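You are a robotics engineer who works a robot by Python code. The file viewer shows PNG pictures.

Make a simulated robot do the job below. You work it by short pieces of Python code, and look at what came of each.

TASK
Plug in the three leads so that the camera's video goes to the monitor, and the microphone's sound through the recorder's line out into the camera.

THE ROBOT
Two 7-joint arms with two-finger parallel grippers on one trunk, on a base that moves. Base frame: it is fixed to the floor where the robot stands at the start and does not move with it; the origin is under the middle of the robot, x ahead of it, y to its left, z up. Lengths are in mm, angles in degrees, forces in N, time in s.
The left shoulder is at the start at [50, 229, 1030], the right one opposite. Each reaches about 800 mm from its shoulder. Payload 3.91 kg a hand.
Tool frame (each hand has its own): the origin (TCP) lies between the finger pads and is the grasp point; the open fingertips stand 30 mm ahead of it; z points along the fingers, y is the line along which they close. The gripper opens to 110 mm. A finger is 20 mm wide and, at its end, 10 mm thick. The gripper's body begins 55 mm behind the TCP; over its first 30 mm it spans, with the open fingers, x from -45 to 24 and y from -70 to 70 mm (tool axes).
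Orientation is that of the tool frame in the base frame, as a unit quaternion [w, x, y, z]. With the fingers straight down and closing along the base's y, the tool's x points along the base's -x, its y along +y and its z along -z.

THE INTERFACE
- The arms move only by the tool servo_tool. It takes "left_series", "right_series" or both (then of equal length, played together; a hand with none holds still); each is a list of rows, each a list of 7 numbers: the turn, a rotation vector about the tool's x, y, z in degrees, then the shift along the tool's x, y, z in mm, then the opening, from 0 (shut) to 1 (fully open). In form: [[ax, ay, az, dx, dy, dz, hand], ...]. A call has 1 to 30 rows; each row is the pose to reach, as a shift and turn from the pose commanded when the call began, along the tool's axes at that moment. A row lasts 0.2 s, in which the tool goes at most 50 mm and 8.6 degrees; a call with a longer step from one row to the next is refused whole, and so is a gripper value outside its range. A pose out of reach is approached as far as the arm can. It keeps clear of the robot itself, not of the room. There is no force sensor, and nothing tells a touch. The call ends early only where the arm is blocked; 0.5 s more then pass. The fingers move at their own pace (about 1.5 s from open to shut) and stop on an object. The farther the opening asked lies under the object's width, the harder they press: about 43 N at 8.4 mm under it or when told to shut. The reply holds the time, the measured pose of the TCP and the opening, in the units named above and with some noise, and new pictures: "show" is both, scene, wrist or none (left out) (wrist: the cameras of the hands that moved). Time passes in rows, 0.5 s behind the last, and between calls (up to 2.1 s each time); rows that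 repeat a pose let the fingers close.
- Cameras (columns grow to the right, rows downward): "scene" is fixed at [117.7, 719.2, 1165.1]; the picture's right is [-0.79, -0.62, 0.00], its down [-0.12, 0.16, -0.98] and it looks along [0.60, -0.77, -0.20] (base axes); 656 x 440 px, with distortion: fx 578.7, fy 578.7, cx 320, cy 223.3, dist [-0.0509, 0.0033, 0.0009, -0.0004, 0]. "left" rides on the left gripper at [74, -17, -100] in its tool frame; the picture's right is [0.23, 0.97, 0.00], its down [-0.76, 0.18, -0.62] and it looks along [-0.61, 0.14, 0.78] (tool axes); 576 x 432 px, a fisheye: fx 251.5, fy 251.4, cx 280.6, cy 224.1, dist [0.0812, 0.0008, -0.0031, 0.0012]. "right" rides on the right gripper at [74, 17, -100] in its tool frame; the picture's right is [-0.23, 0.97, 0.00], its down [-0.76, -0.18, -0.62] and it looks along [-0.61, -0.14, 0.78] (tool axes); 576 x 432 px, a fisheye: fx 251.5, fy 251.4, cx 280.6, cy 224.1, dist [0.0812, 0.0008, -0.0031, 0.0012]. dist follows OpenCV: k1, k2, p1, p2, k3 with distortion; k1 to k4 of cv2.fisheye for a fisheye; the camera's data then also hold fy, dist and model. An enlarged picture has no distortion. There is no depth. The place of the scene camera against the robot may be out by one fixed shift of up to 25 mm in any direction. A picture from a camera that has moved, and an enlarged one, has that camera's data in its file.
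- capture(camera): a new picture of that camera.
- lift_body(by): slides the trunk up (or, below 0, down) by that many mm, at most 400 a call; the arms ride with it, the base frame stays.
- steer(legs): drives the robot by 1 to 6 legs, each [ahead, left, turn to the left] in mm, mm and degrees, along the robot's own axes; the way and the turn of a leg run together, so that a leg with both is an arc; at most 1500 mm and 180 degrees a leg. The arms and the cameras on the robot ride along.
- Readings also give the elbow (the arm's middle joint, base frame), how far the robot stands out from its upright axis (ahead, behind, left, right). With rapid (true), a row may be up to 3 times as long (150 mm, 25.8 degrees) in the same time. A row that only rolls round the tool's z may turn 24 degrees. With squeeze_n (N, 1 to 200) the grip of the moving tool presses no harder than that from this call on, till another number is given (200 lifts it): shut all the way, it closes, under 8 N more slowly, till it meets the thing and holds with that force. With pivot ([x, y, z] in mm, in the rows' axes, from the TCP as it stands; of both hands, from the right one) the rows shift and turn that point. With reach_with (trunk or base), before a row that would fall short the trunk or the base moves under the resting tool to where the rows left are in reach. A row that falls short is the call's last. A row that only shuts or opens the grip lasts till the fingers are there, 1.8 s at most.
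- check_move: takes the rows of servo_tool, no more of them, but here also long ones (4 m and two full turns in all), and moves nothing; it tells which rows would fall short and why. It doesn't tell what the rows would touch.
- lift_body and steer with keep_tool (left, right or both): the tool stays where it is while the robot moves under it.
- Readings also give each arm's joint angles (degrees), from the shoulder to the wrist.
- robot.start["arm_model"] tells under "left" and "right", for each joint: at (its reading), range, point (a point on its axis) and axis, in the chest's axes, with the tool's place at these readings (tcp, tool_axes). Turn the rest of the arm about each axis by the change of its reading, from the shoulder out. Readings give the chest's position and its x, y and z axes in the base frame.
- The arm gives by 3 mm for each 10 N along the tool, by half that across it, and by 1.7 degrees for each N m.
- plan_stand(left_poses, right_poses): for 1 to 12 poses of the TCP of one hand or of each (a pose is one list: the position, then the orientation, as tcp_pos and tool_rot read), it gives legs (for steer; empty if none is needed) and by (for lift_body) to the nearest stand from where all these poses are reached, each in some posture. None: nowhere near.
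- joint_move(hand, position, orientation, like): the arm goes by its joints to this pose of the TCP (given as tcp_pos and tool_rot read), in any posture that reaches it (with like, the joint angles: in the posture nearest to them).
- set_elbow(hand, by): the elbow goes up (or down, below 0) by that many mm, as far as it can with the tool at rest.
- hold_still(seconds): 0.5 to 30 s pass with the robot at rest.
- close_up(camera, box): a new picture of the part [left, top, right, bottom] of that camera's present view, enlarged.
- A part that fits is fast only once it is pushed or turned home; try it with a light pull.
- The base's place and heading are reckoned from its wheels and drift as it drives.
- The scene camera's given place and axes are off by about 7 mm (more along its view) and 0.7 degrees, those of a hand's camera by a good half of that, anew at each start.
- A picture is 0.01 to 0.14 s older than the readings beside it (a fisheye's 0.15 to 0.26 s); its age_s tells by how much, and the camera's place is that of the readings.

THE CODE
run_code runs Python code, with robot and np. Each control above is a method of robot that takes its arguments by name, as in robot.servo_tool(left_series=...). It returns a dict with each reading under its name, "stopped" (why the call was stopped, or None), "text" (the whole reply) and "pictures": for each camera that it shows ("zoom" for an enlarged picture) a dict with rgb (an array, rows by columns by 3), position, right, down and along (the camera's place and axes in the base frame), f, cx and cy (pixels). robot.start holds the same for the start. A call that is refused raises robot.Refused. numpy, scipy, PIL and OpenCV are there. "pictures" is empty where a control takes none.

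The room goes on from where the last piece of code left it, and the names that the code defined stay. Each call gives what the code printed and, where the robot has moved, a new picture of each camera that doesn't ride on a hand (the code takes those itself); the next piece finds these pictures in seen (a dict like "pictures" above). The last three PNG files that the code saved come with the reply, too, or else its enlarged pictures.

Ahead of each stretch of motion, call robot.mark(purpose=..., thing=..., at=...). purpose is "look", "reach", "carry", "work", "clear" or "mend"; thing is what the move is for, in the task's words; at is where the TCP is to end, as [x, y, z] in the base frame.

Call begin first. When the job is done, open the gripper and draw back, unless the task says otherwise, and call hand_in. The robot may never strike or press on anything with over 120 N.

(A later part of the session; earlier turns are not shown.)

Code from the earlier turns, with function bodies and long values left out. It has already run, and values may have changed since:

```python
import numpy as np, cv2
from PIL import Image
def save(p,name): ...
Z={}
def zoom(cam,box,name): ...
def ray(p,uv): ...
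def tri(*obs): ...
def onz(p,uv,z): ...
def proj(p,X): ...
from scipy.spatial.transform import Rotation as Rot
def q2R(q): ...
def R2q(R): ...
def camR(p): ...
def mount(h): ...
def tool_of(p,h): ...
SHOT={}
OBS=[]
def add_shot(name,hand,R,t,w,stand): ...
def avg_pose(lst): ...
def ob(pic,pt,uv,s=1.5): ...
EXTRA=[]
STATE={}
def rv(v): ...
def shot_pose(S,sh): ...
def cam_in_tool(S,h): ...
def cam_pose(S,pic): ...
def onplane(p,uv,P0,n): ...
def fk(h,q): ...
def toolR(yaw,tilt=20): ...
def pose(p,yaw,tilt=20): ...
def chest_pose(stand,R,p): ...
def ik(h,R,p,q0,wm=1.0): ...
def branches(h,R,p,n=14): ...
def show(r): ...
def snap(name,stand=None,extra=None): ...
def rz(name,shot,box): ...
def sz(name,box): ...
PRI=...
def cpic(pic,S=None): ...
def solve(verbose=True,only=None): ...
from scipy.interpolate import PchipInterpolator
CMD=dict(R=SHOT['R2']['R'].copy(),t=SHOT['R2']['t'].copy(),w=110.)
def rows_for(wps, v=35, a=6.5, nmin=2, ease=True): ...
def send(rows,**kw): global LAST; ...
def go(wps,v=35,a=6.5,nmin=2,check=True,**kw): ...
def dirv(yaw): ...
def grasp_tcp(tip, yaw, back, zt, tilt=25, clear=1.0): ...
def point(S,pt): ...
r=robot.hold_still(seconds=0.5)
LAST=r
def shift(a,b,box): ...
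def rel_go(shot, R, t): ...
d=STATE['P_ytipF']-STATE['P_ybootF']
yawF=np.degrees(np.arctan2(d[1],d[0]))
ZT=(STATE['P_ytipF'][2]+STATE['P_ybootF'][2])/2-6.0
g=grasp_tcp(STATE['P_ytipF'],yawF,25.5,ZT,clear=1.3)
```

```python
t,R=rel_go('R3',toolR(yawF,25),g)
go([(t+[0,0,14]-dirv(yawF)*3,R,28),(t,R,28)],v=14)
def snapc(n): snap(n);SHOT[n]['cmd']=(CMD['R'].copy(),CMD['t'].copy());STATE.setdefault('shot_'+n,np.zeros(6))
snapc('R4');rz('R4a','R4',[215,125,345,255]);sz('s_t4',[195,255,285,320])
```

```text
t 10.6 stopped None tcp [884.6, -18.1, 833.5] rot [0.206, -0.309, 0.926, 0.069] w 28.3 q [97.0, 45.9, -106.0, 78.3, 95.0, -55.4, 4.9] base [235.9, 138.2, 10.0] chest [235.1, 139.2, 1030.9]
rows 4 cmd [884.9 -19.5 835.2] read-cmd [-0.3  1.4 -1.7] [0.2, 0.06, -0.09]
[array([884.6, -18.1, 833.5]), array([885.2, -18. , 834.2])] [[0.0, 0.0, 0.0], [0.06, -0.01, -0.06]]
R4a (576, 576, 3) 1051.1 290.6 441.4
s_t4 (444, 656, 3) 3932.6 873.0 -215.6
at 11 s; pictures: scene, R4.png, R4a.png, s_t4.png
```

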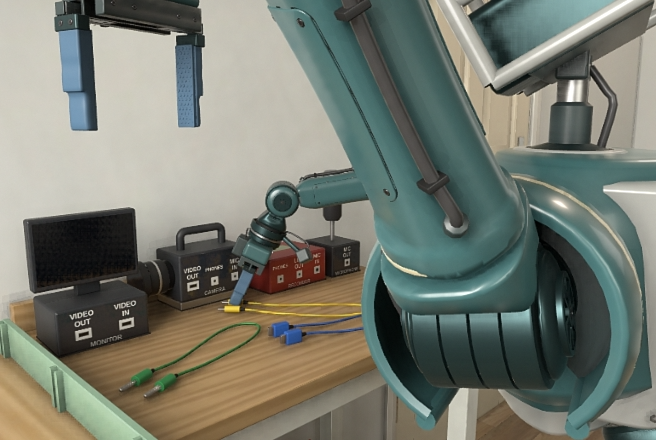

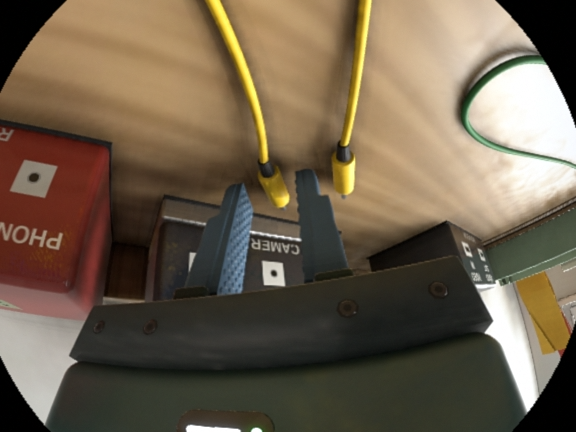

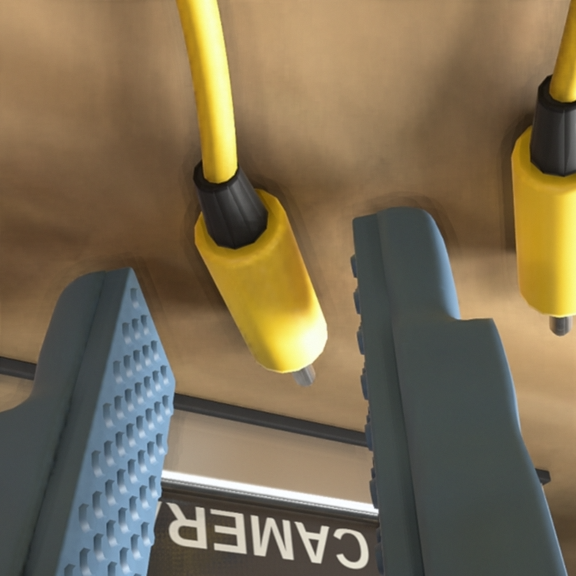

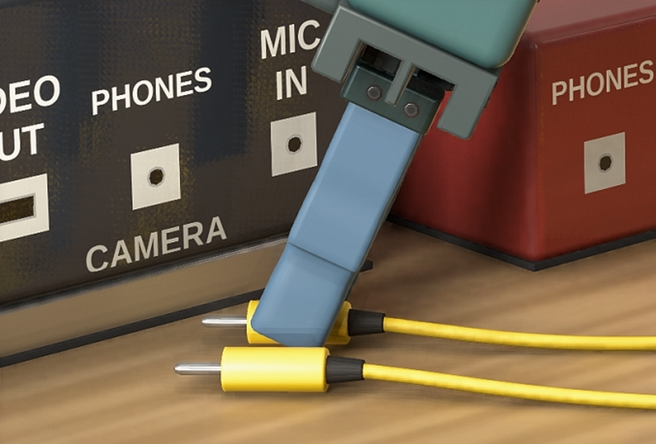

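```python
for pt,uv,s in [('ytipF',(307,381),3),('ytipN',(561,329),3),('ybootF',(219,176),4),(('F','R4',1,-1),(132,267),2),(('F','R4',-1,-1),(176,385),3),(('F','R4',1,1),(353.5,217),2)]: ob('R4a',pt,uv,s)
ob('s_t4',('F','R4',-1,1,'s'),(374,93));ob('s_t4',('F','R4',1,1,'s'),(411,110))
solve(only=['cam_r','shot_R4','shot_R3','y','line','fing'])
R,t=shot_pose(STATE,'R4');print('tip in tool',R.T@(STATE['P_ytipF']-t),'boot',R.T@(STATE['P_ybootF']-t),'corner over table',(t+R@[10,0,30])[2]-((STATE['P_ytipF'][2]+STATE['P_ybootF'][2])/2-6))
send([[0,0,0,0,0,0,0]])
snapc('R5');rz('R5a','R5',[215,125,345,255]);sz('s_t5',[195,255,285,320])
```

```text
cam_right [-2.18, 4.76, 6.88, -0.13, -0.35, 0.06] +- [0.58, 0.48, 0.83, 0.19, 0.18, 0.13]
fing [-0.19, 0.76, -0.01] +- [0.09, 0.16, 0.4]
shot_R3 [-0.23, 0.43, -0.43, 0.05, 0.19, 0.06] +- [0.46, 0.44, 0.47, 0.17, 0.18, 0.17]
shot_R4 [0.46, 0.08, 0.72, 0.09, -0.14, -0.02] +- [0.51, 0.45, 0.53, 0.2, 0.19, 0.19]
P_line [875.51, -177.07, 828.28] +- [1.16, 0.9, 1.03]
P_ytipF [914.82, 6.19, 806.19] +- [0.89, 0.61, 0.87]
P_ytipN [891.09, 38.02, 805.99] +- [0.79, 0.66, 0.86]
P_ybootF [874.18, -24.45, 806.69] +- [0.76, 0.53, 0.86]
P_ybootN [850.12, 7.06, 806.73] +- [0.7, 0.59, 0.86]
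rms 0.3858948320876667 cost 23.59392240710249
tip in tool [-22.3   1.7  41.9] boot [23.5  1.5 19.7] corner over table 2.7231949483879134
t 11.3 stopped None tcp [884.6, -18.2, 833.4] rot [0.206, -0.309, 0.926, 0.069] w 10.3 q [97.0, 45.9, -105.9, 78.3, 95.0, -55.4, 4.9] base [235.9, 138.2, 10.0] chest [235.1, 139.2, 1030.9]
rows 1 cmd [884.9 -19.5 835.2] read-cmd [-0.3  1.3 -1.8] [0.2, 0.06, -0.09]
[array([884.6, -18.2, 833.4]), array([885.2, -18.1, 834.1])] [[0.0, 0.0, 0.0], [0.06, -0.01, -0.07]]
R5a (576, 576, 3) 1051.1 290.6 441.4
s_t5 (444, 656, 3) 3932.6 873.0 -215.6
at 11 s; pictures: scene, R5.png, R5a.png, s_t5.png
```

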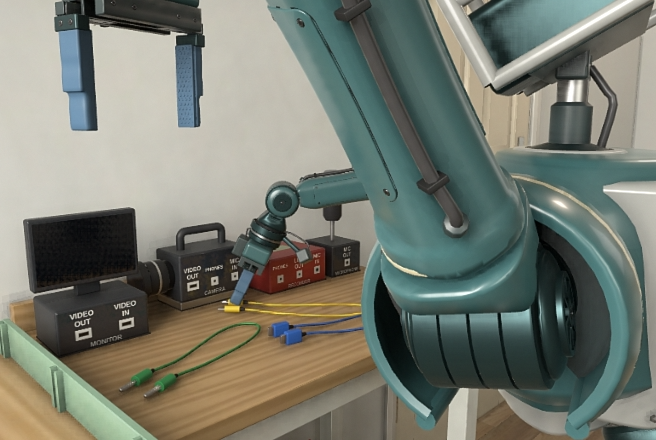

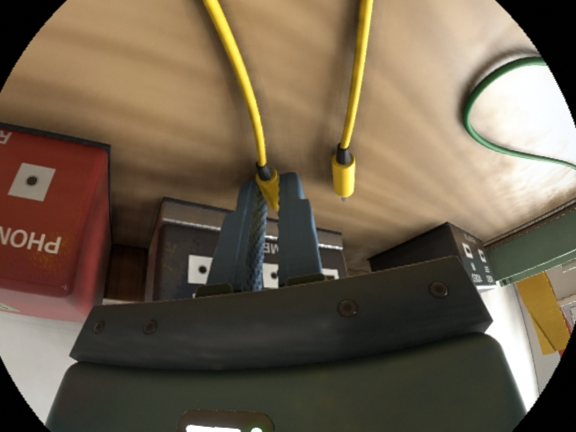

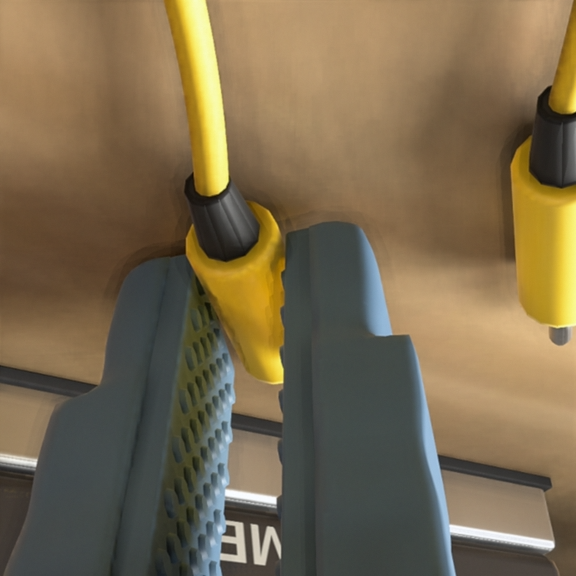

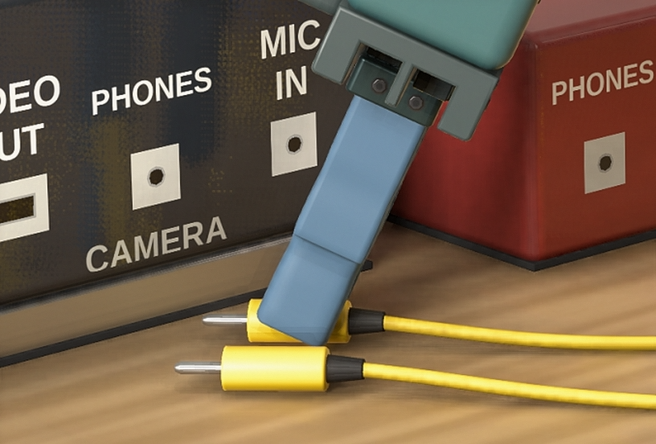

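```python
OBS[:]=[o for o in OBS if o[0]!='R4a']
for pt,uv,s in [('ytipN',(560,339),3),(('F','R5',1,1),(285,232),3)]: ob('R5a',pt,uv,s)
ob('s_t5',('F','R5',-1,1,'s'),(379.5,85.5));ob('s_t5',('F','R5',1,1,'s'),(416,102.5))
SHOT['R3']['sig']=[.8,.8,.8,.25,.25,.25]
solve(only=['cam_r','shot_R5','y','line','rec','fing'])
R,t=shot_pose(STATE,'R5');tipT=R.T@(STATE['P_ytipF']-t);bootT=R.T@(STATE['P_ybootF']-t);print(tipT,bootT)
tipT[1]=0;bootT[1]=0
u=STATE['P_recph']-STATE['P_recmic'];yawR=np.degrees(np.arctan2(-u[0],u[1]));print(yawR)
def rows_for(wps,v=35,a=6.5,nmin=2,ease=True):
    P=[CMD['t']]+[np.array(w[0],float) for w in wps];Rs=[CMD['R']]+[w[1] for w in wps];W=[CMD['w']]+[w[2] for w in wps]
    V=np.array([np.degrees(Rot.from_matrix(R@CMD['R'].T).as_rotvec()) for R in Rs]);P=np.array(P)
    s=np.r_[0,np.cumsum(np.maximum(np.maximum(np.linalg.norm(np.diff(P,axis=0),axis=1)/v,np.linalg.norm(np.diff(V,axis=0),axis=1)/a),np.maximum(np.abs(np.diff(W))/16,1e-3)))]
    f=PchipInterpolator(s,np.c_[P,V,W]);n=max(nmin,int(np.ceil(s[-1]+(2 if ease else 0))))
    while True:
        if ease:
            k=np.arange(n);vel=np.minimum(np.minimum((k+1)/2.,1),np.minimum(((n-k-0.5)/3.)**1.7,1));u=np.cumsum(vel)/vel.sum()
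        else: u=np.arange(1,n+1)/n
        X=f(np.minimum(u,1)*s[-1]);D=np.diff(np.r_[f([0]),X],axis=0)
        if np.linalg.norm(D[:,:3],axis=1).max()<48 and np.linalg.norm(D[:,3:6],axis=1).max()<8.3: break
        n+=1
    return [list(map(float,np.r_[CMD['R'].T@x[3:6],CMD['R'].T@(x[:3]-CMD['t']),np.clip(x[6]/110,0,1)])) for x in X]
def tipwp(shot,tip,yaw,tilt=25,w=0):
    R=toolR(yaw,tilt);t,Rc=rel_go(shot,R,np.array(tip,float)-R@tipT);return (t,Rc,w)
S=STATE['P_line'];n=dirv(yawR)
wps=[tipwp('R5',(903,-3,828),33),tipwp('R5',(862,-85,842),10),tipwp('R5',S-n*24+[0,10,3],yawR+1),tipwp('R5',S-n*10,yawR)]
rows=rows_for(wps,v=28);print(robot.check_move(right_series=rows)['text'])
robot.mark(purpose='carry',thing="yellow lead's plug to the recorder's line out",at=wps[-1][0].tolist())
send(rows)
snapc('R6');rz('R6a','R6',[150,110,400,290]);sz('s_t6',[265,225,345,290])
```

```text
cam_right [-2.03, 4.73, 6.86, -0.16, -0.32, 0.05] +- [0.61, 0.51, 0.85, 0.2, 0.18, 0.13]
fing [-0.19, 0.74, -0.0] +- [0.1, 0.19, 0.4]
shot_R5 [0.07, 0.18, 0.21, 0.03, -0.01, -0.01] +- [0.47, 0.46, 0.44, 0.19, 0.19, 0.2]
P_recmic [869.03, -228.33, 828.31] +- [1.27, 1.19, 1.07]
P_line [875.74, -177.04, 828.33] +- [1.16, 0.94, 0.99]
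P_recph [882.2, -125.89, 828.66] +- [1.12, 0.79, 1.03]
P_ytipF [914.88, 6.19, 806.49] +- [0.9, 0.64, 0.87]
P_ytipN [891.14, 37.99, 806.33] +- [0.75, 0.63, 0.8]
P_ybootF [874.32, -24.48, 806.91] +- [0.78, 0.58, 0.87]
P_ybootN [850.19, 7.01, 806.91] +- [0.7, 0.6, 0.83]
rms 0.3561660852722486 cost 19.918662844410086
[-23.1   1.3  41.2] [22.8  1.1 19.2]
-7.326109207399065
every row is in reach
t 13.8 stopped None tcp [827.0, -172.4, 858.7] rot [0.216, 0.063, 0.974, -0.015] w 10.3 q [108.8, 67.4, -114.0, 97.5, 77.0, -65.8, 50.9] base [235.9, 138.2, 10.0] chest [235.1, 139.2, 1030.4]
rows 10 cmd [ 827.7 -172.4  857.2] read-cmd [-0.7 -0.   1.5] [0.14, 0.05, -0.24]
[array([ 827. , -172.4,  858.7]), array([ 827.1, -172.1,  857.9])] [[0.0, 0.0, 0.0], [0.15, 0.02, 0.05]]
R6a (576, 576, 3) 511.8 302.6 346.6
s_t6 (444, 656, 3) 3948.1 430.2 -11.8
at 14 s; pictures: scene, R6.png, R6a.png, s_t6.png
```

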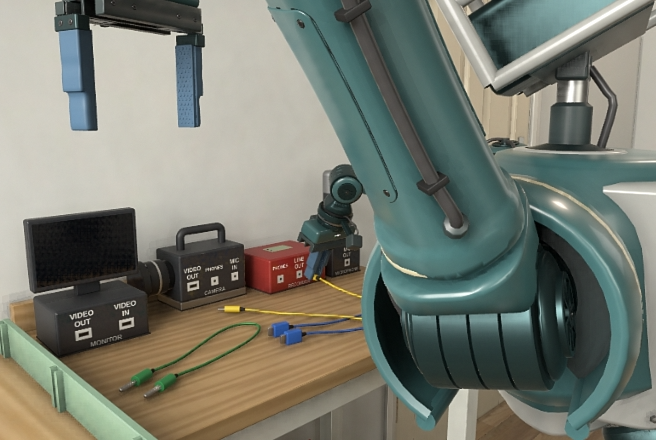

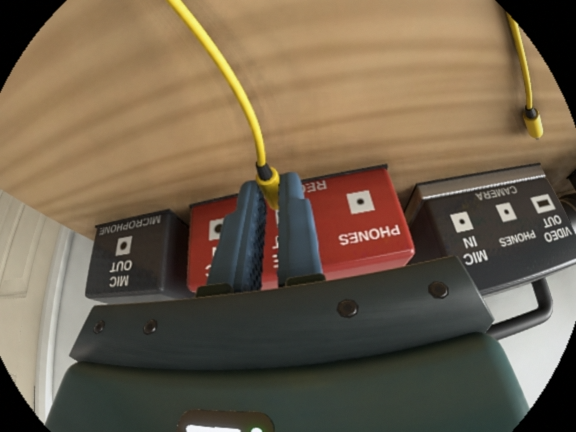

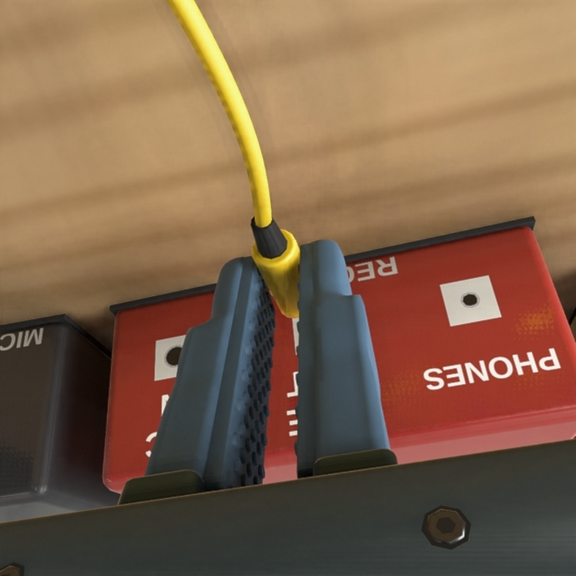

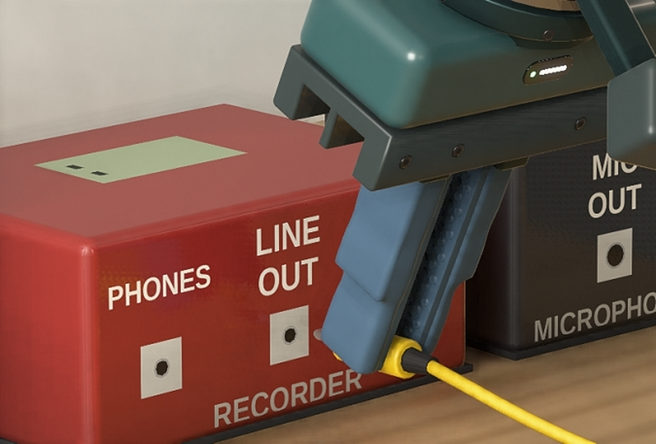

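```python
from PIL import ImageDraw
def crop(name,box,out,marks=(),sc=None):
    x0,y0,x1,y1=box;sc=sc or int(800/max(x1-x0,y1-y0));im=Image.fromarray(Z[name]['rgb'][y0:y1,x0:x1]).resize(((x1-x0)*sc,(y1-y0)*sc),Image.BICUBIC);d=ImageDraw.Draw(im)
    st=10 if x1-x0<160 else 25
    for x in range((x0//st+1)*st,x1,st): X=(x-x0+.5)*sc;d.line([X,0,X,8],fill='cyan');d.text((X+2,8),str(x),fill='cyan')
    for y in range((y0//st+1)*st,y1,st): Y=(y-y0+.5)*sc;d.line([0,Y,8,Y],fill='cyan');d.text((10,Y-5),str(y),fill='cyan')
    for m in marks:
        X,Y=(m[0]-x0+.5)*sc,(m[1]-y0+.5)*sc;c=m[2] if len(m)>2 else 'lime';d.line([X-6,Y,X+6,Y],fill=c);d.line([X,Y-6,X,Y+6],fill=c)
    im.save(out)
def hole(name,uv,r):
    # centroid of the dark hole on its white plate
    x,y=int(round(uv[0])),int(round(uv[1]));g=Z[name]['rgb'].astype(float).mean(2)[y-r:y+r+1,x-r:x+r+1]
    lo,hi=np.percentile(g,3),np.percentile(g,90);m=(g<(lo*.55+hi*.45)).astype(np.uint8);nl,lab=cv2.connectedComponents(m);k=lab[r,r]
    if k==0: return None
    mm=cv2.dilate((lab==k).astype(np.uint8),np.ones((3,3),np.uint8))>0;w=np.clip((lo*.35+hi*.65-g)/(.45*(hi-lo)),0,1)*mm;yy,xx=np.mgrid[-r:r+1,-r:r+1]
    return np.array([x+(w*xx).sum()/w.sum(),y+(w*yy).sum()/w.sum()])
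rz('R6b','R6',[245,150,315,240])
print(hole('R6a',(470,300),11),hole('s_t6',(290,335),12),hole('s_t6',(161,368),12),hole('s_t6',(615,253),13))
for a in [('s_rec',(225,266),12),('s_rec',(102,297),12),('s_rec',(538,188),13),('s_rec',(341,236),14),('R2a',(412,311),7),('R2a',(508,311),7),('R2a',(313,311),10)]: print(a,hole(*a))
STATE.setdefault('shot_R6',np.zeros(6));R,t=shot_pose(STATE,'R6')
c=cpic('s_t6');m=[proj(c,t+R@tipT),proj(c,t+R@bootT),proj(c,STATE['P_line'])];print(m)
crop('s_t6',(260,295,440,395),'c1.png',m)
c=cpic('R6b');m=[proj(c,t+R@tipT),proj(c,t+R@bootT),proj(c,STATE['P_line'])];print(m)
crop('R6b',(100,50,450,560),'c2.png',m,sc=2)
```

```text
R6b (576, 576, 3) 1570.6 291.9 476.0
[469.6 299.4] [289.6 334.8] [161.4 367.6] [614.9 254.9]
('s_rec', (225, 266), 12) [225.3 265.2]
('s_rec', (102, 297), 12) [102.4 296.8]
('s_rec', (538, 188), 13) [537.7 188.4]
('s_rec', (341, 236), 14) [341.2 235.5]
('R2a', (412, 311), 7) [412.1 310.9]
('R2a', (508, 311), 7) [507.3 310.7]
('R2a', (313, 311), 10) [312.7 311.3]
[array([315.7, 334.1]), array([431.9, 365.9]), array([288.8, 335.9])]
[array([302.4, 400.6]), array([166.8,  98.2]), array([333. , 423.6])]
at 14 s; pictures: R6b.png, c1.png, c2.png
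```

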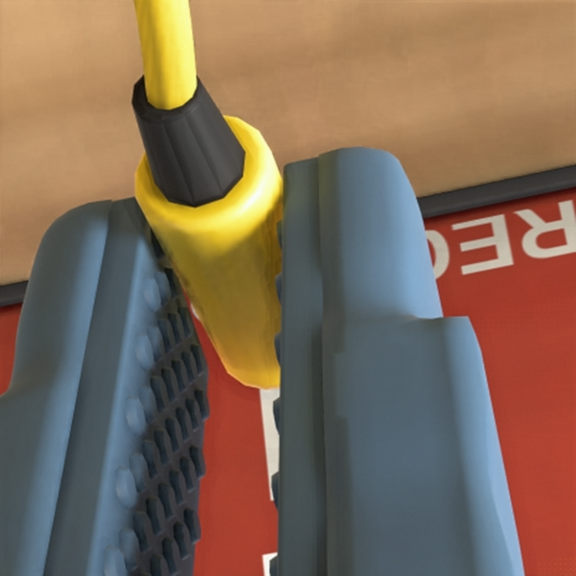

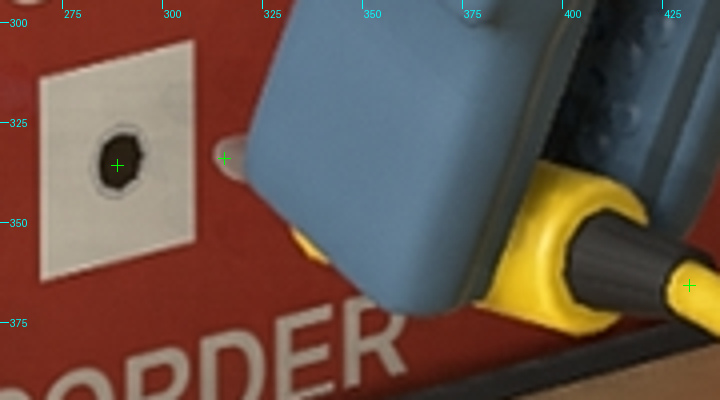

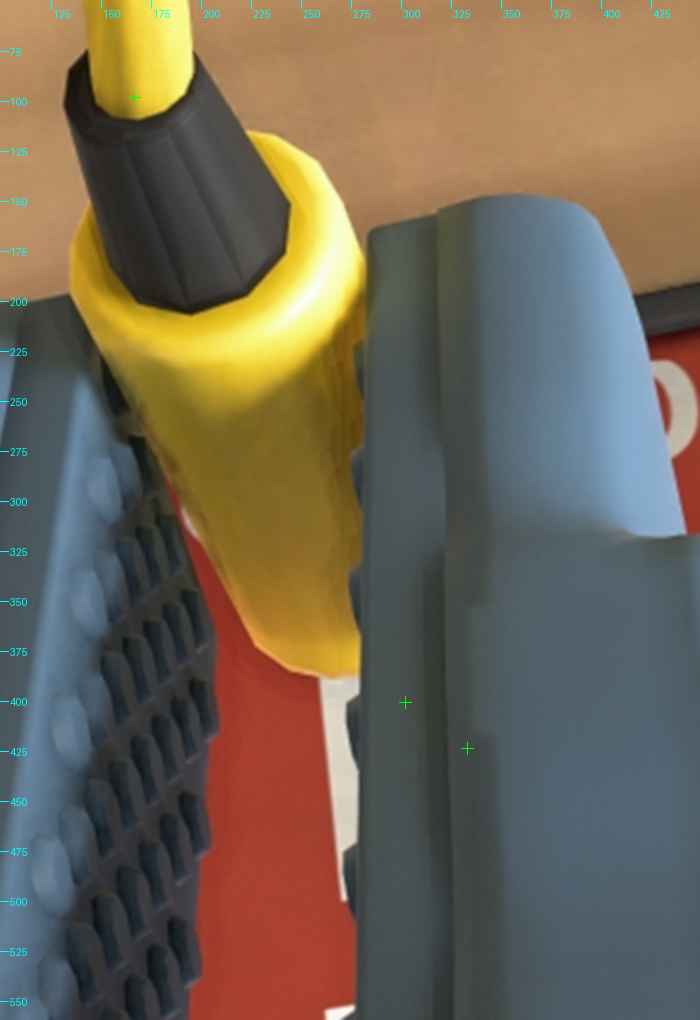

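```python
def mv(pic,pt,uv,s=None):
    for i,o in enumerate(OBS):
        if o[0]==pic and o[1]==pt: OBS[i]=(pic,pt,np.array(uv,float),s or o[3])
def refine_holes():
    for i,o in enumerate(OBS):
        if o[1] in ('micout','recmic','line','recph','cmic','cph') and o[0] in Z:
            c=cpic(o[0]);dd=(STATE['P_'+o[1]]-c['position'])@c['along'];r=int(np.ceil(c['f']/dd*(4.8 if o[1] in('micout','recmic') else 3.8)))
            try: h=hole(o[0],o[2],r)
            except Exception: h=None
            if h is not None and np.linalg.norm(h-o[2])<2: OBS[i]=(o[0],o[1],h,0.7)
rz('R6c','R6',[95,215,155,275]);rz('R6d','R6',[435,180,565,250])
ob('R6a','recph',(469.6,299.4),.7);ob('s_t6','line',(289.6,334.8),.7);ob('s_t6','recph',(161.4,367.6),.7);ob('s_t6','micout',(614.9,254.9),.7)
def autoob(pic,pt):
    c=cpic(pic);uv=proj(c,STATE['P_'+pt]);dd=(STATE['P_'+pt]-c['position'])@c['along'];r=int(np.ceil(c['f']/dd*(5.5 if pt in('micout','recmic') else 4.8)))
    x,y=int(round(uv[0])),int(round(uv[1]));g=cv2.GaussianBlur(Z[pic]['rgb'].astype(np.float32).mean(2),(0,0),r/4)[y-r//2:y+r//2+1,x-r//2:x+r//2+1]
    j,i=np.unravel_index(g.argmin(),g.shape);h=hole(pic,(x-r//2+i,y-r//2+j),r);print(pic,pt,'pred',uv,'found',h)
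    if h is not None: ob(pic,pt,h,max(.7,r/25))
autoob('R6c','micout');autoob('R6d','cmic');autoob('R6d','cph')
ob('s_t6',('T','R6','tY1'),(315,333.6),1.2);ob('s_t5',('T','R5','tY1'),(203,320),1.2)
ob('s_t6',('T','R6','bY1'),(431,365.5),1.5);ob('s_t5',('T','R5','bY1'),(384,323),1.2);ob('R6b',('T','R6','bY1'),(166,92),4)
ob('R6b',('F','R6',1,1),(285,165),4)
STATE['P_tY1']=tipT.copy();STATE['P_bY1']=bootT.copy()
EXTRA.append(lambda S:[S['P_tY1'][1]/.3,S['P_bY1'][1]/.3])
refine_holes()
solve(only=['cam_r','shot_R6','Y1','line','rec','cm','cp','mic'])
def report(shot,tipn,bootn,sock,yaw):
    R,t=shot_pose(STATE,shot);tip=t+R@STATE['P_'+tipn];ax=R@(STATE['P_'+tipn]-STATE['P_'+bootn]);ax/=np.linalg.norm(ax)
    Q=rv([0,0,yaw]);e=Q.T@(STATE['P_'+sock]-tip)
    print('socket-tip (along,left,up)',e.round(2).tolist(),'axis yaw',np.degrees(np.arctan2(ax[1],ax[0])).round(2),'pitch',np.degrees(np.arcsin(ax[2])).round(2));return e
u=STATE['P_recph']-STATE['P_recmic'];yawR=np.degrees(np.arctan2(-u[0],u[1]));print(yawR)
e=report('R6','tY1','bY1','line',yawR)
n=dirv(yawR);Q=rv([0,0,yawR])
c=cpic('R6a');print([ (Q.T@(onplane(c,uv,STATE['P_recph'],n)-STATE['P_recph'])).round(2).tolist() for uv in [(440,283),(489.5,275),(500.5,317),(450,326.5)]])
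c=cpic('R6b');print([ (Q.T@(onplane(c,uv,STATE['P_line'],n)-STATE['P_line'])).round(2).tolist() for uv in [(269.7,500),(259,389)]])
```

```text
R6c (576, 576, 3) 1717.2 1491.6 119.6
R6d (576, 576, 3) 548.9 -373.1 318.5
R6c micout pred [293.8 282.5] found [297.3 284.5]
R6d cmic pred [ 83.2 314. ] found [ 83.6 312.1]
R6d cph pred [250.6 287.2] found [250.1 284.4]
cam_right [-1.82, 4.72, 6.77, -0.22, -0.3, 0.07] +- [0.53, 0.42, 0.76, 0.18, 0.15, 0.12]
shot_R6 [0.07, -0.06, 0.26, 0.12, 0.02, -0.1] +- [0.42, 0.47, 0.41, 0.14, 0.18, 0.14]
P_micout [854.48, -318.97, 828.52] +- [1.02, 1.26, 0.86]
P_recmic [869.08, -228.39, 828.49] +- [0.86, 0.83, 0.75]
P_line [875.57, -177.14, 828.54] +- [0.76, 0.66, 0.68]
P_recph [882.13, -125.87, 828.56] +- [0.64, 0.45, 0.64]
P_cmic [928.8, -43.52, 844.37] +- [0.71, 0.47, 0.64]
P_cph [935.0, 3.77, 844.36] +- [0.72, 0.52, 0.66]
P_tY1 [-23.22, 0.03, 41.28] +- [0.43, 0.28, 0.67]
P_bY1 [22.94, -0.0, 19.77] +- [0.32, 0.23, 0.67]
rms 0.3587807135307427 cost 22.511615263009595
-7.253862743698117
socket-tip (along,left,up) [10.2, 1.41, -2.38] axis yaw -7.46 pitch -0.03
[[-0.0, -7.74, -8.44], [-0.0, 8.37, -7.76], [0.0, 7.72, 8.3], [-0.0, -8.15, 8.36]]
[[0.0, -7.99, 8.16], [0.0, -7.94, -6.02]]
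at 14 s; pictures: R6c.png, R6d.png
```

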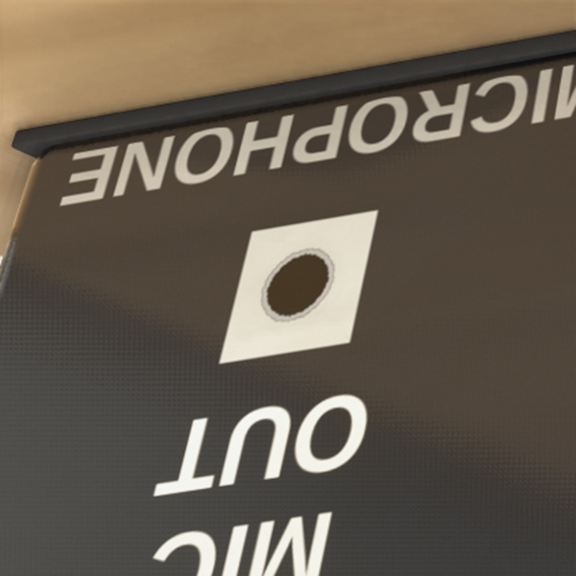

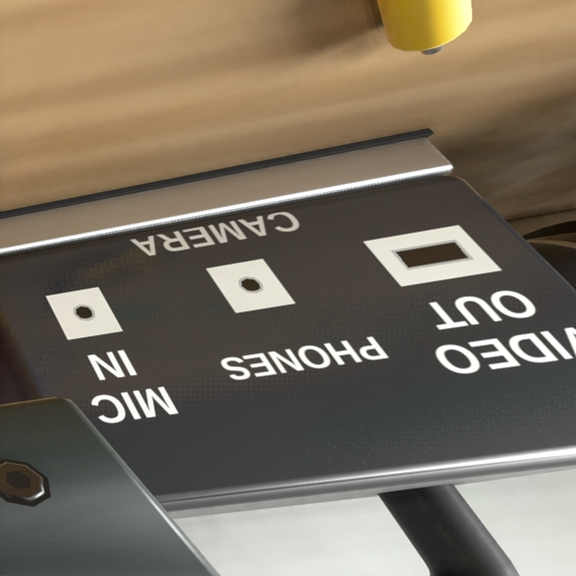

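```python
robot.mark(purpose='work',thing="yellow plug into the recorder's line out",at=(CMD['t']+Q@(e+[13,0,0])).tolist())
go([(CMD['t']+Q@(e-[1.5,0,0]),CMD['R'],0)],v=8,nmin=4)
snapc('R7');rz('R7a','R7',[150,110,400,290]);rz('R7b','R7',[245,150,315,240]);sz('s_t7',[265,225,345,290])
autoob('R7a','recph')
R,t=shot_pose(STATE,'R7');c=cpic('s_t7');m=[proj(c,t+R@STATE['P_tY1']),proj(c,t+R@STATE['P_bY1'])];print(m)
crop('s_t7',(260,295,440,395),'c1.png',m)
```

```text
t 14.8 stopped None tcp [836.7, -171.8, 855.2] rot [0.216, 0.062, 0.974, -0.014] w 10.3 q [107.8, 65.8, -113.7, 95.1, 77.5, -64.9, 50.0] base [235.9, 138.2, 10.0] chest [235.1, 139.2, 1030.4]
rows 4 cmd [ 836.5 -172.1  854.8] read-cmd [0.2 0.3 0.4] [0.23, 0.04, -0.1]
[array([ 836.7, -171.8,  855.2]), array([ 836.4, -171.2,  854.9])] [[0.0, 0.0, 0.0], [0.03, 0.06, -0.01]]
R7a (576, 576, 3) 511.8 302.6 346.6
R7b (576, 576, 3) 1570.6 291.9 476.0
s_t7 (444, 656, 3) 3948.1 430.2 -11.8
R7a recph pred [467.4 296.1] found [466.3 295. ]
[array([289.9, 339.6]), array([405.2, 373.2])]
at 15 s; pictures: scene, R7b.png, s_t7.png, c1.png
```

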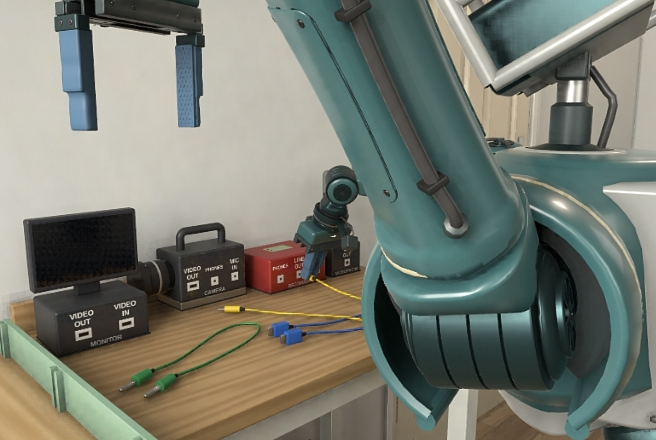

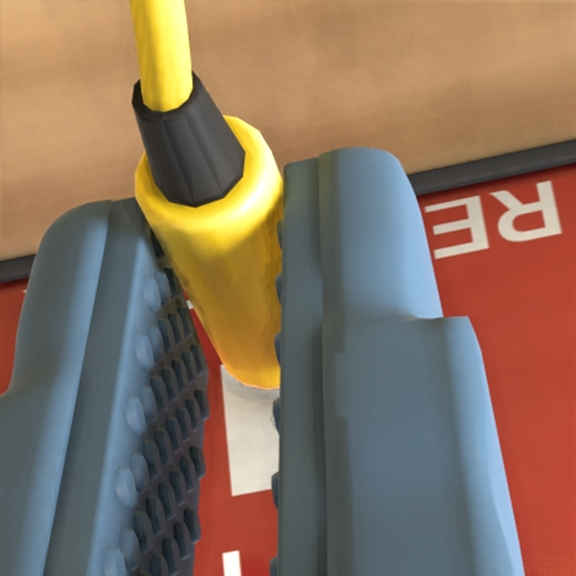

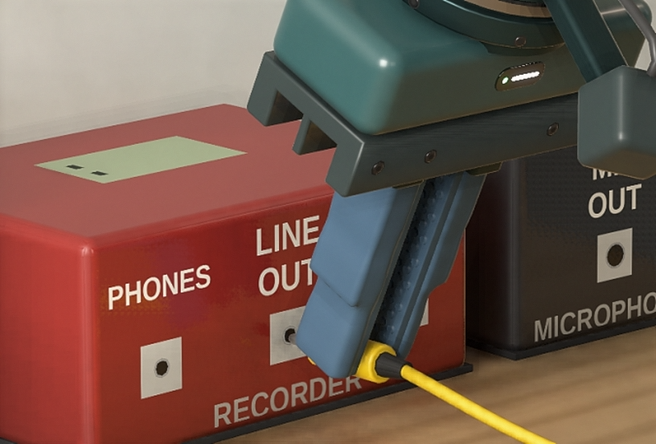

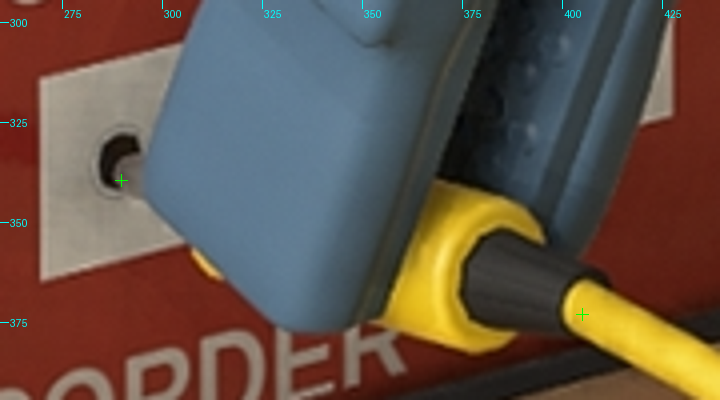

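```python
def match(a,b,box,guess,rad=15):
    x0,y0,x1,y1=box;T=Z[a]['rgb'][y0:y1,x0:x1];gx,gy=int(round(guess[0])),int(round(guess[1]));I=Z[b]['rgb'][y0+gy-rad:y1+gy+rad,x0+gx-rad:x1+gx+rad]
    M=cv2.matchTemplate(I,T,cv2.TM_CCOEFF_NORMED);j,i=np.unravel_index(M.argmax(),M.shape)
    sub=lambda l,c,r:0.5*(l-r)/(l-2*c+r)
    return np.array([gx-rad+i+sub(*M[j,i-1:i+2]),gy-rad+j+sub(*M[j-1:j+2,i])]),M.max()
s1,q1=match('s_t6','s_t7',(385,335,436,378),(-26,5));s2,q2=match('s_t6','s_t7',(325,305,385,352),(-26,5));print(s1,q1,s2,q2)
ob('s_t7',('T','R7','bY1'),np.array([431,365.5])+s1,.8);ob('s_t7',('T','R7','tY1'),(289.8,337.8),1.0)
def point0(S,pt): pass
_point=point
FACEYAW={'line':yawR,'recmic':yawR,'recph':yawR}
def point(S,pt):
    if isinstance(pt,tuple) and pt[0]=='C':   # ('C',None,socket,left,up): a point on the socket's face
        return S['P_'+pt[2]]+rv([0,0,FACEYAW[pt[2]]])@np.array([0,pt[3],pt[4]])
    return _point(S,pt)
ob('R6b',('C',None,'line',-8,8.1),(269.7,500),2);ob('R7b',('C',None,'line',-8,8.1),(232,496),2)
solve(only=['shot_R7','shot_R6','Y1','line'])
e=report('R7','tY1','bY1','line',yawR)
```

```text
[-26.    4.6] 0.9866477 [-24.1   8.4] 0.80922407
shot_R6 [0.11, -0.12, 0.13, 0.1, -0.02, -0.1] +- [0.38, 0.4, 0.36, 0.13, 0.17, 0.13]
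shot_R7 [-0.05, 0.09, 0.42, 0.06, 0.08, -0.01] +- [0.41, 0.39, 0.37, 0.18, 0.19, 0.18]
P_line [875.69, -177.2, 828.49] +- [0.69, 0.48, 0.63]
P_tY1 [-23.29, 0.04, 41.19] +- [0.39, 0.28, 0.65]
P_bY1 [22.86, 0.03, 19.51] +- [0.3, 0.23, 0.64]
rms 0.3695904659262854 cost 24.382948491563035
socket-tip (along,left,up) [1.15, -0.84, 0.6] axis yaw -7.29 pitch -0.27
at 15 s; pictures: none, as the robot has not moved
```

```python
t0=CMD['t'].copy();seat=t0+Q@(e+[13.3,0,0])
go([(t0+Q@[0.3,e[1],e[2]],CMD['R'],0),(t0+Q@(e+[5,0,0]),CMD['R'],0)],v=2.5,nmin=4)
snapc('R8');rz('R8b','R8',[245,150,315,240]);sz('s_t8',[265,225,345,290])
print(match('s_t7','s_t8',(359,340,410,383),(-16,-4)),match('s_t7','s_t8',(130,330,200,400),(0,0)))
c=cpic('s_t8');R,t=shot_pose(STATE,'R7');print('expected',proj(c,t+R@STATE['P_bY1']+CMD['t']-t0)-proj(c,t+R@STATE['P_bY1']))
crop('s_t8',(250,295,430,395),'c1.png')
```

```text
t 16.0 stopped None tcp [841.0, -173.8, 855.7] rot [0.216, 0.063, 0.974, -0.013] w 10.3 q [107.5, 65.1, -113.5, 93.6, 78.0, -64.7, 49.3] base [235.9, 138.2, 10.0] chest [234.7, 139.3, 1030.4]
rows 5 cmd [ 842.5 -173.7  855.4] read-cmd [-1.5 -0.1  0.3] [0.36, 0.03, -0.19]
[array([ 841. , -173.8,  855.7]), array([ 841.3, -172.5,  856. ])] [[0.0, 0.0, 0.0], [-0.06, 0.04, 0.06]]
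R8b (576, 576, 3) 1570.6 291.9 476.0
s_t8 (444, 656, 3) 3948.1 430.2 -11.8
(array([-10. ,  -4.8]), np.float32(0.98765)) (array([ 0., -0.]), np.float32(0.999647))
expected [-12.3  -6.6]
at 16 s; pictures: scene, R8b.png, s_t8.png, c1.png
```

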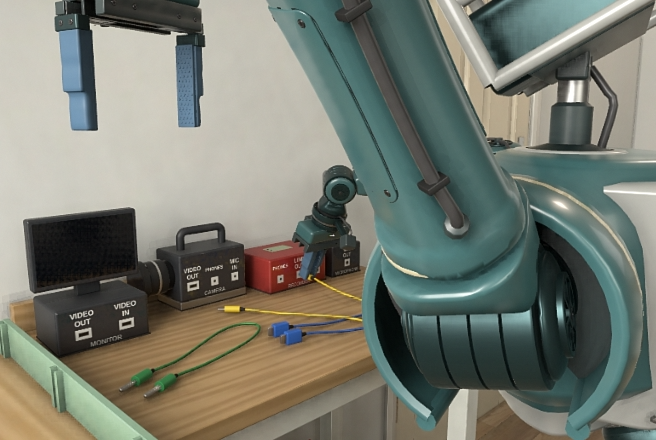

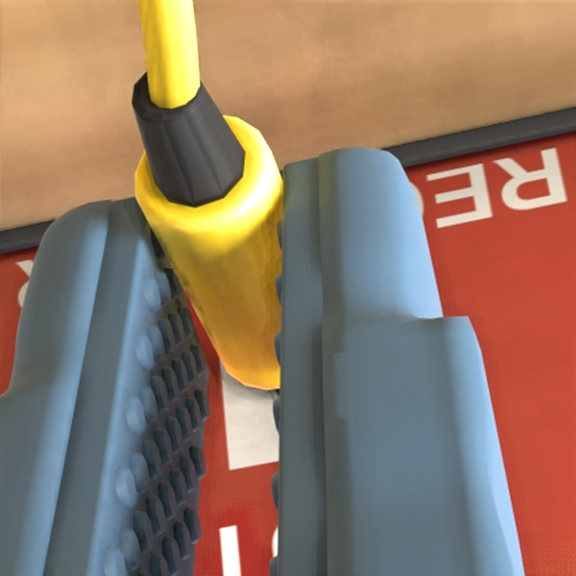

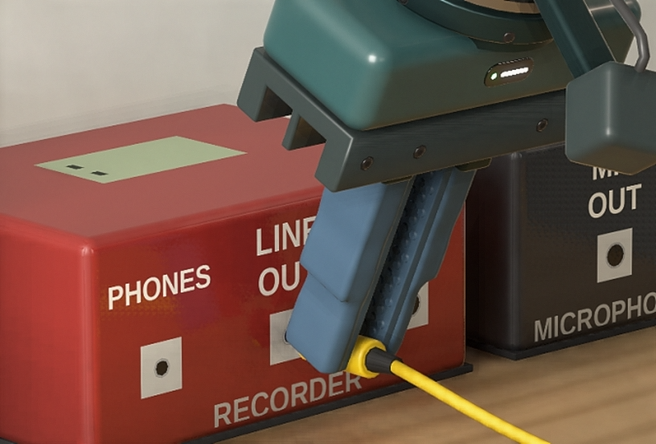

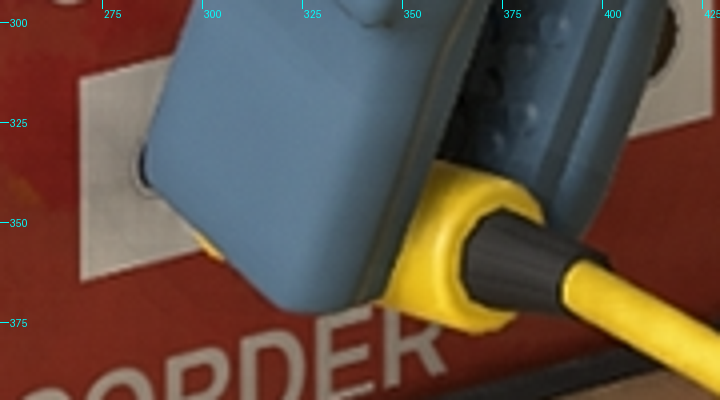

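```python
go([(seat+Q@[2.5,0,0],CMD['R'],0)],v=4,nmin=4)
def depth_check(tag,ref,refshot,box,boxplug,yaw,bootn,static):
    # how far the plug went along its axis since 'ref', by the scene camera
    snapc(tag);sz('s_'+tag,box);c=cpic('s_'+tag);R,t=shot_pose(STATE,refshot);b=t+R@STATE['P_'+bootn];Q=rv([0,0,yaw])
    g=proj(c,b+np.array(LAST['right_tcp_pos'])-SHOT[refshot]['t'])-proj(c,b);s,q=match(ref,'s_'+tag,boxplug,g)
    J=np.array([proj(c,b+Q@d)-proj(c,b) for d in ([1,0,0],[0,0,1])]).T
    print('plug shift px',s,round(float(q),2),'-> along,up',np.linalg.solve(J,s).round(2).tolist(),'read',(Q.T@(np.array(LAST['right_tcp_pos'])-SHOT[refshot]['t'])).round(1).tolist(),'device',match(ref,'s_'+tag,static,(0,0)))
depth_check('R9','s_t7','R7',[265,225,345,290],(359,340,410,383),yawR,'bY1',(130,330,200,400))
rz('R9b','R9',[245,150,315,240])
```

```text
t 17.3 stopped None tcp [849.8, -175.4, 855.7] rot [0.215, 0.06, 0.975, -0.015] w 10.3 q [106.8, 63.7, -113.1, 90.9, 78.9, -64.5, 47.6] base [235.9, 138.2, 10.0] chest [233.1, 138.1, 1029.9]
rows 5 cmd [ 853.3 -175.1  855.4] read-cmd [-3.5 -0.3  0.3] [0.07, 0.19, 0.11]
[array([ 849.8, -175.4,  855.7]), array([ 850.2, -174.1,  855.3])] [[0.0, 0.0, 0.0], [-0.04, 0.1, -0.12]]
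s_R9 (444, 656, 3) 3948.1 430.2 -11.8
plug shift px [-30.3 -11.4] 0.97 -> along,up [13.02, 0.81] read [13.6, -2.2, 0.7] device (array([-0.,  0.]), np.float32(0.9995843))
R9b (576, 576, 3) 1570.6 291.9 476.0
at 17 s; pictures: scene, R9.png, s_R9.png, R9b.png
```

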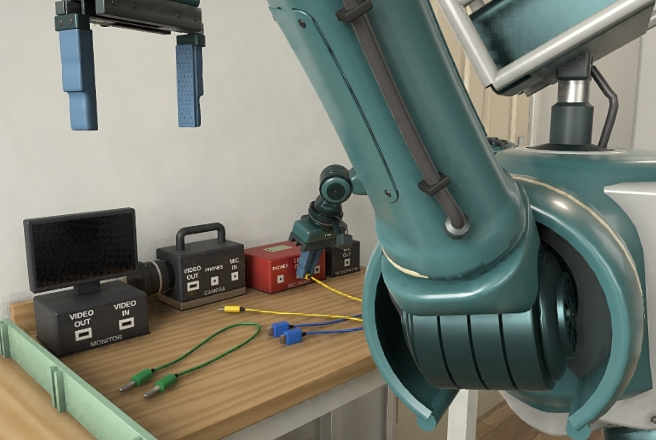

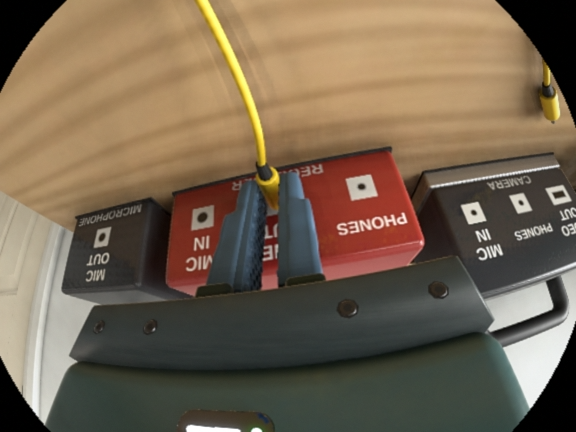

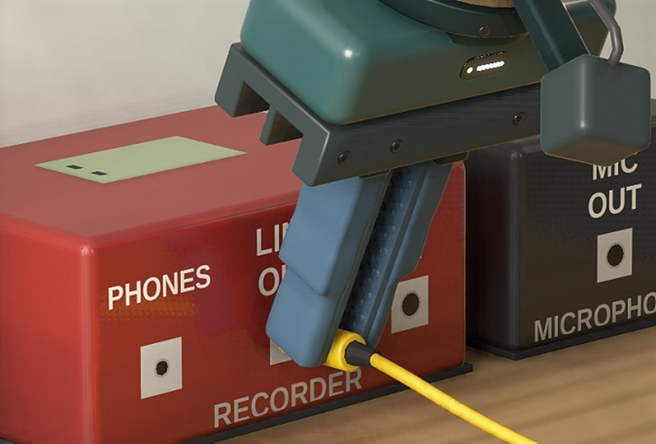

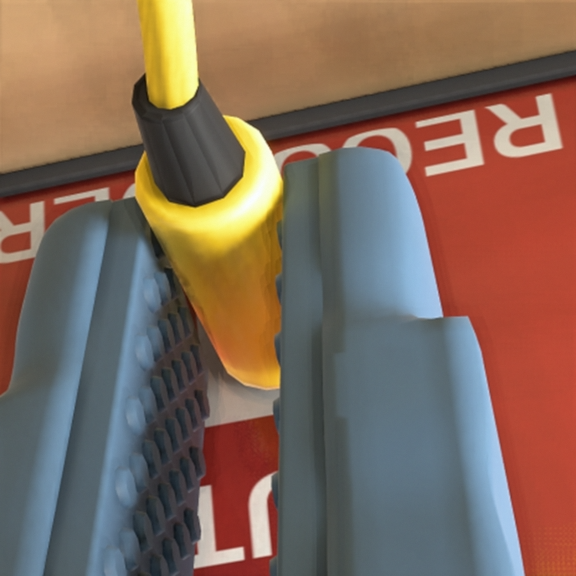

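```python
rz('R9a','R9',[150,110,400,290]);autoob('R9a','recph');autoob('R9a','recmic')
s,q=match('s_t7','s_R9',(359,340,410,383),(-30,-11));ob('s_R9',('T','R9','bY1'),np.array([431,365.5])+s1+s,.8)
crop('R9b',(180,320,320,460),'c1.png')
solve(only=['shot_R9','Y1','line'])
report('R9','tY1','bY1','line',yawR)
# pin length from the untouched plug
c=cpic('s_t5');crop('s_t5',(165,335,375,400),'c2.png')
def on_axis(p,uv,A,B):
    o,d=ray(p,uv);u=(B-A)/np.linalg.norm(B-A);M=np.array([u,-d]).T;return np.linalg.lstsq(M,o-A,rcond=None)[0][0]
print([on_axis(c,uv,STATE['P_ytipN'],STATE['P_ybootN']) for uv in [(175,369),(221.5,369),(327,369.5),(363,370)]])
```

```text
R9a (576, 576, 3) 511.8 302.6 346.6
R9a recph pred [475.8 270.1] found [472.8 267.9]
R9a recmic pred [141.7 334.1] found [139.3 332.6]
shot_R9 [0.36, 0.45, 0.4, 0.05, -0.04, -0.01] +- [0.39, 0.37, 0.34, 0.16, 0.19, 0.18]
P_line [875.6, -177.36, 828.38] +- [0.67, 0.45, 0.61]
P_tY1 [-23.31, 0.04, 41.21] +- [0.39, 0.28, 0.65]
P_bY1 [22.83, 0.05, 19.53] +- [0.29, 0.23, 0.62]
rms 0.36708301134317867 cost 25.39942323244865
socket-tip (along,left,up) [-13.08, 0.12, 0.05] axis yaw -7.16 pitch -0.29
[np.float64(0.2981922263346619), np.float64(12.918770774868268), np.float64(41.531314100685776), np.float64(51.28855147883408)]
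at 17 s; pictures: R9a.png, c1.png, c2.png
```

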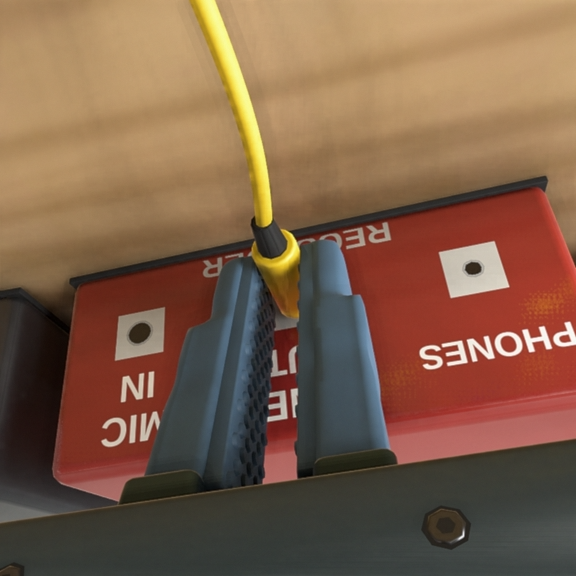

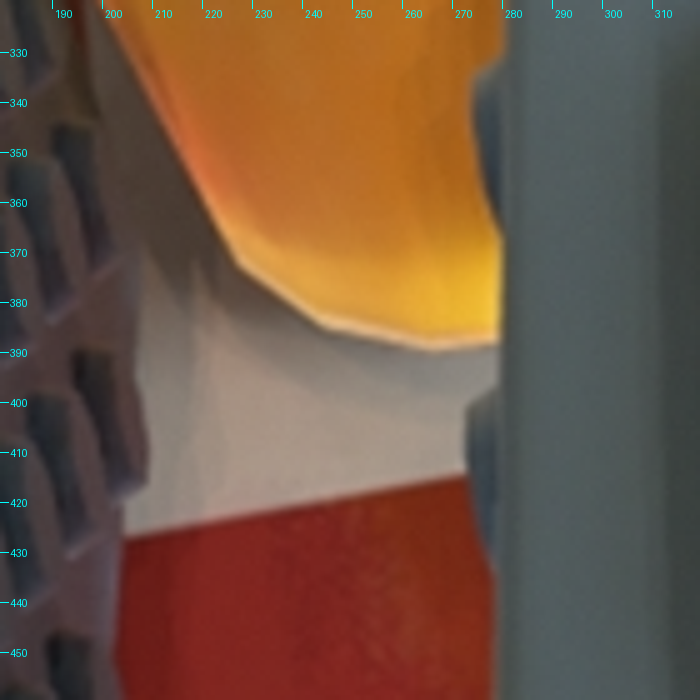

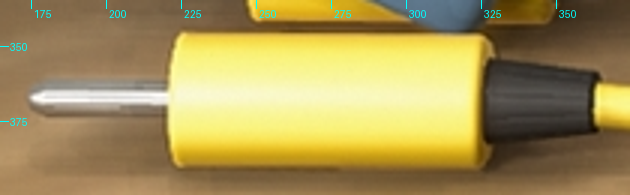

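```python
go([(seat+Q@[5.5,0,0],CMD['R'],0)],v=4,nmin=3)
depth_check('R10','s_t7','R7',[265,225,345,290],(359,340,410,383),yawR,'bY1',(130,330,200,400))
rz('R10b','R10',[245,150,315,240]);print('face in hand view',match('R9b','R10b',(440,100,550,170),(0,0)),'plug in hand view',match('R9b','R10b',(140,100,260,220),(0,0)))
```

```text
t 18.0 stopped None tcp [851.5, -176.0, 857.0] rot [0.212, 0.062, 0.975, -0.016] w 10.3 q [106.6, 63.3, -113.0, 90.2, 79.4, -64.6, 47.2] base [235.8, 138.2, 10.0] chest [232.6, 138.2, 1029.9]
rows 3 cmd [ 856.2 -175.4  855.4] read-cmd [-4.7 -0.6  1.6] [0.03, 0.53, -0.15]
[array([ 851.5, -176. ,  857. ]), array([ 851.3, -175.6,  855.6])] [[0.0, 0.0, 0.0], [0.1, -0.01, 0.07]]
s_R10 (444, 656, 3) 3948.1 430.2 -11.8
plug shift px [-32.7 -12.5] 0.97 -> along,up [14.05, 0.93] read [15.4, -2.6, 2.0] device (array([-0., -0.]), np.float32(0.9995325))
R10b (576, 576, 3) 1570.6 291.9 476.0
face in hand view (array([-1.1, -6.4]), np.float32(0.9939062)) plug in hand view (array([0., 0.]), np.float32(0.9947695))
at 18 s; pictures: scene, R10.png, s_R10.png, R10b.png
```

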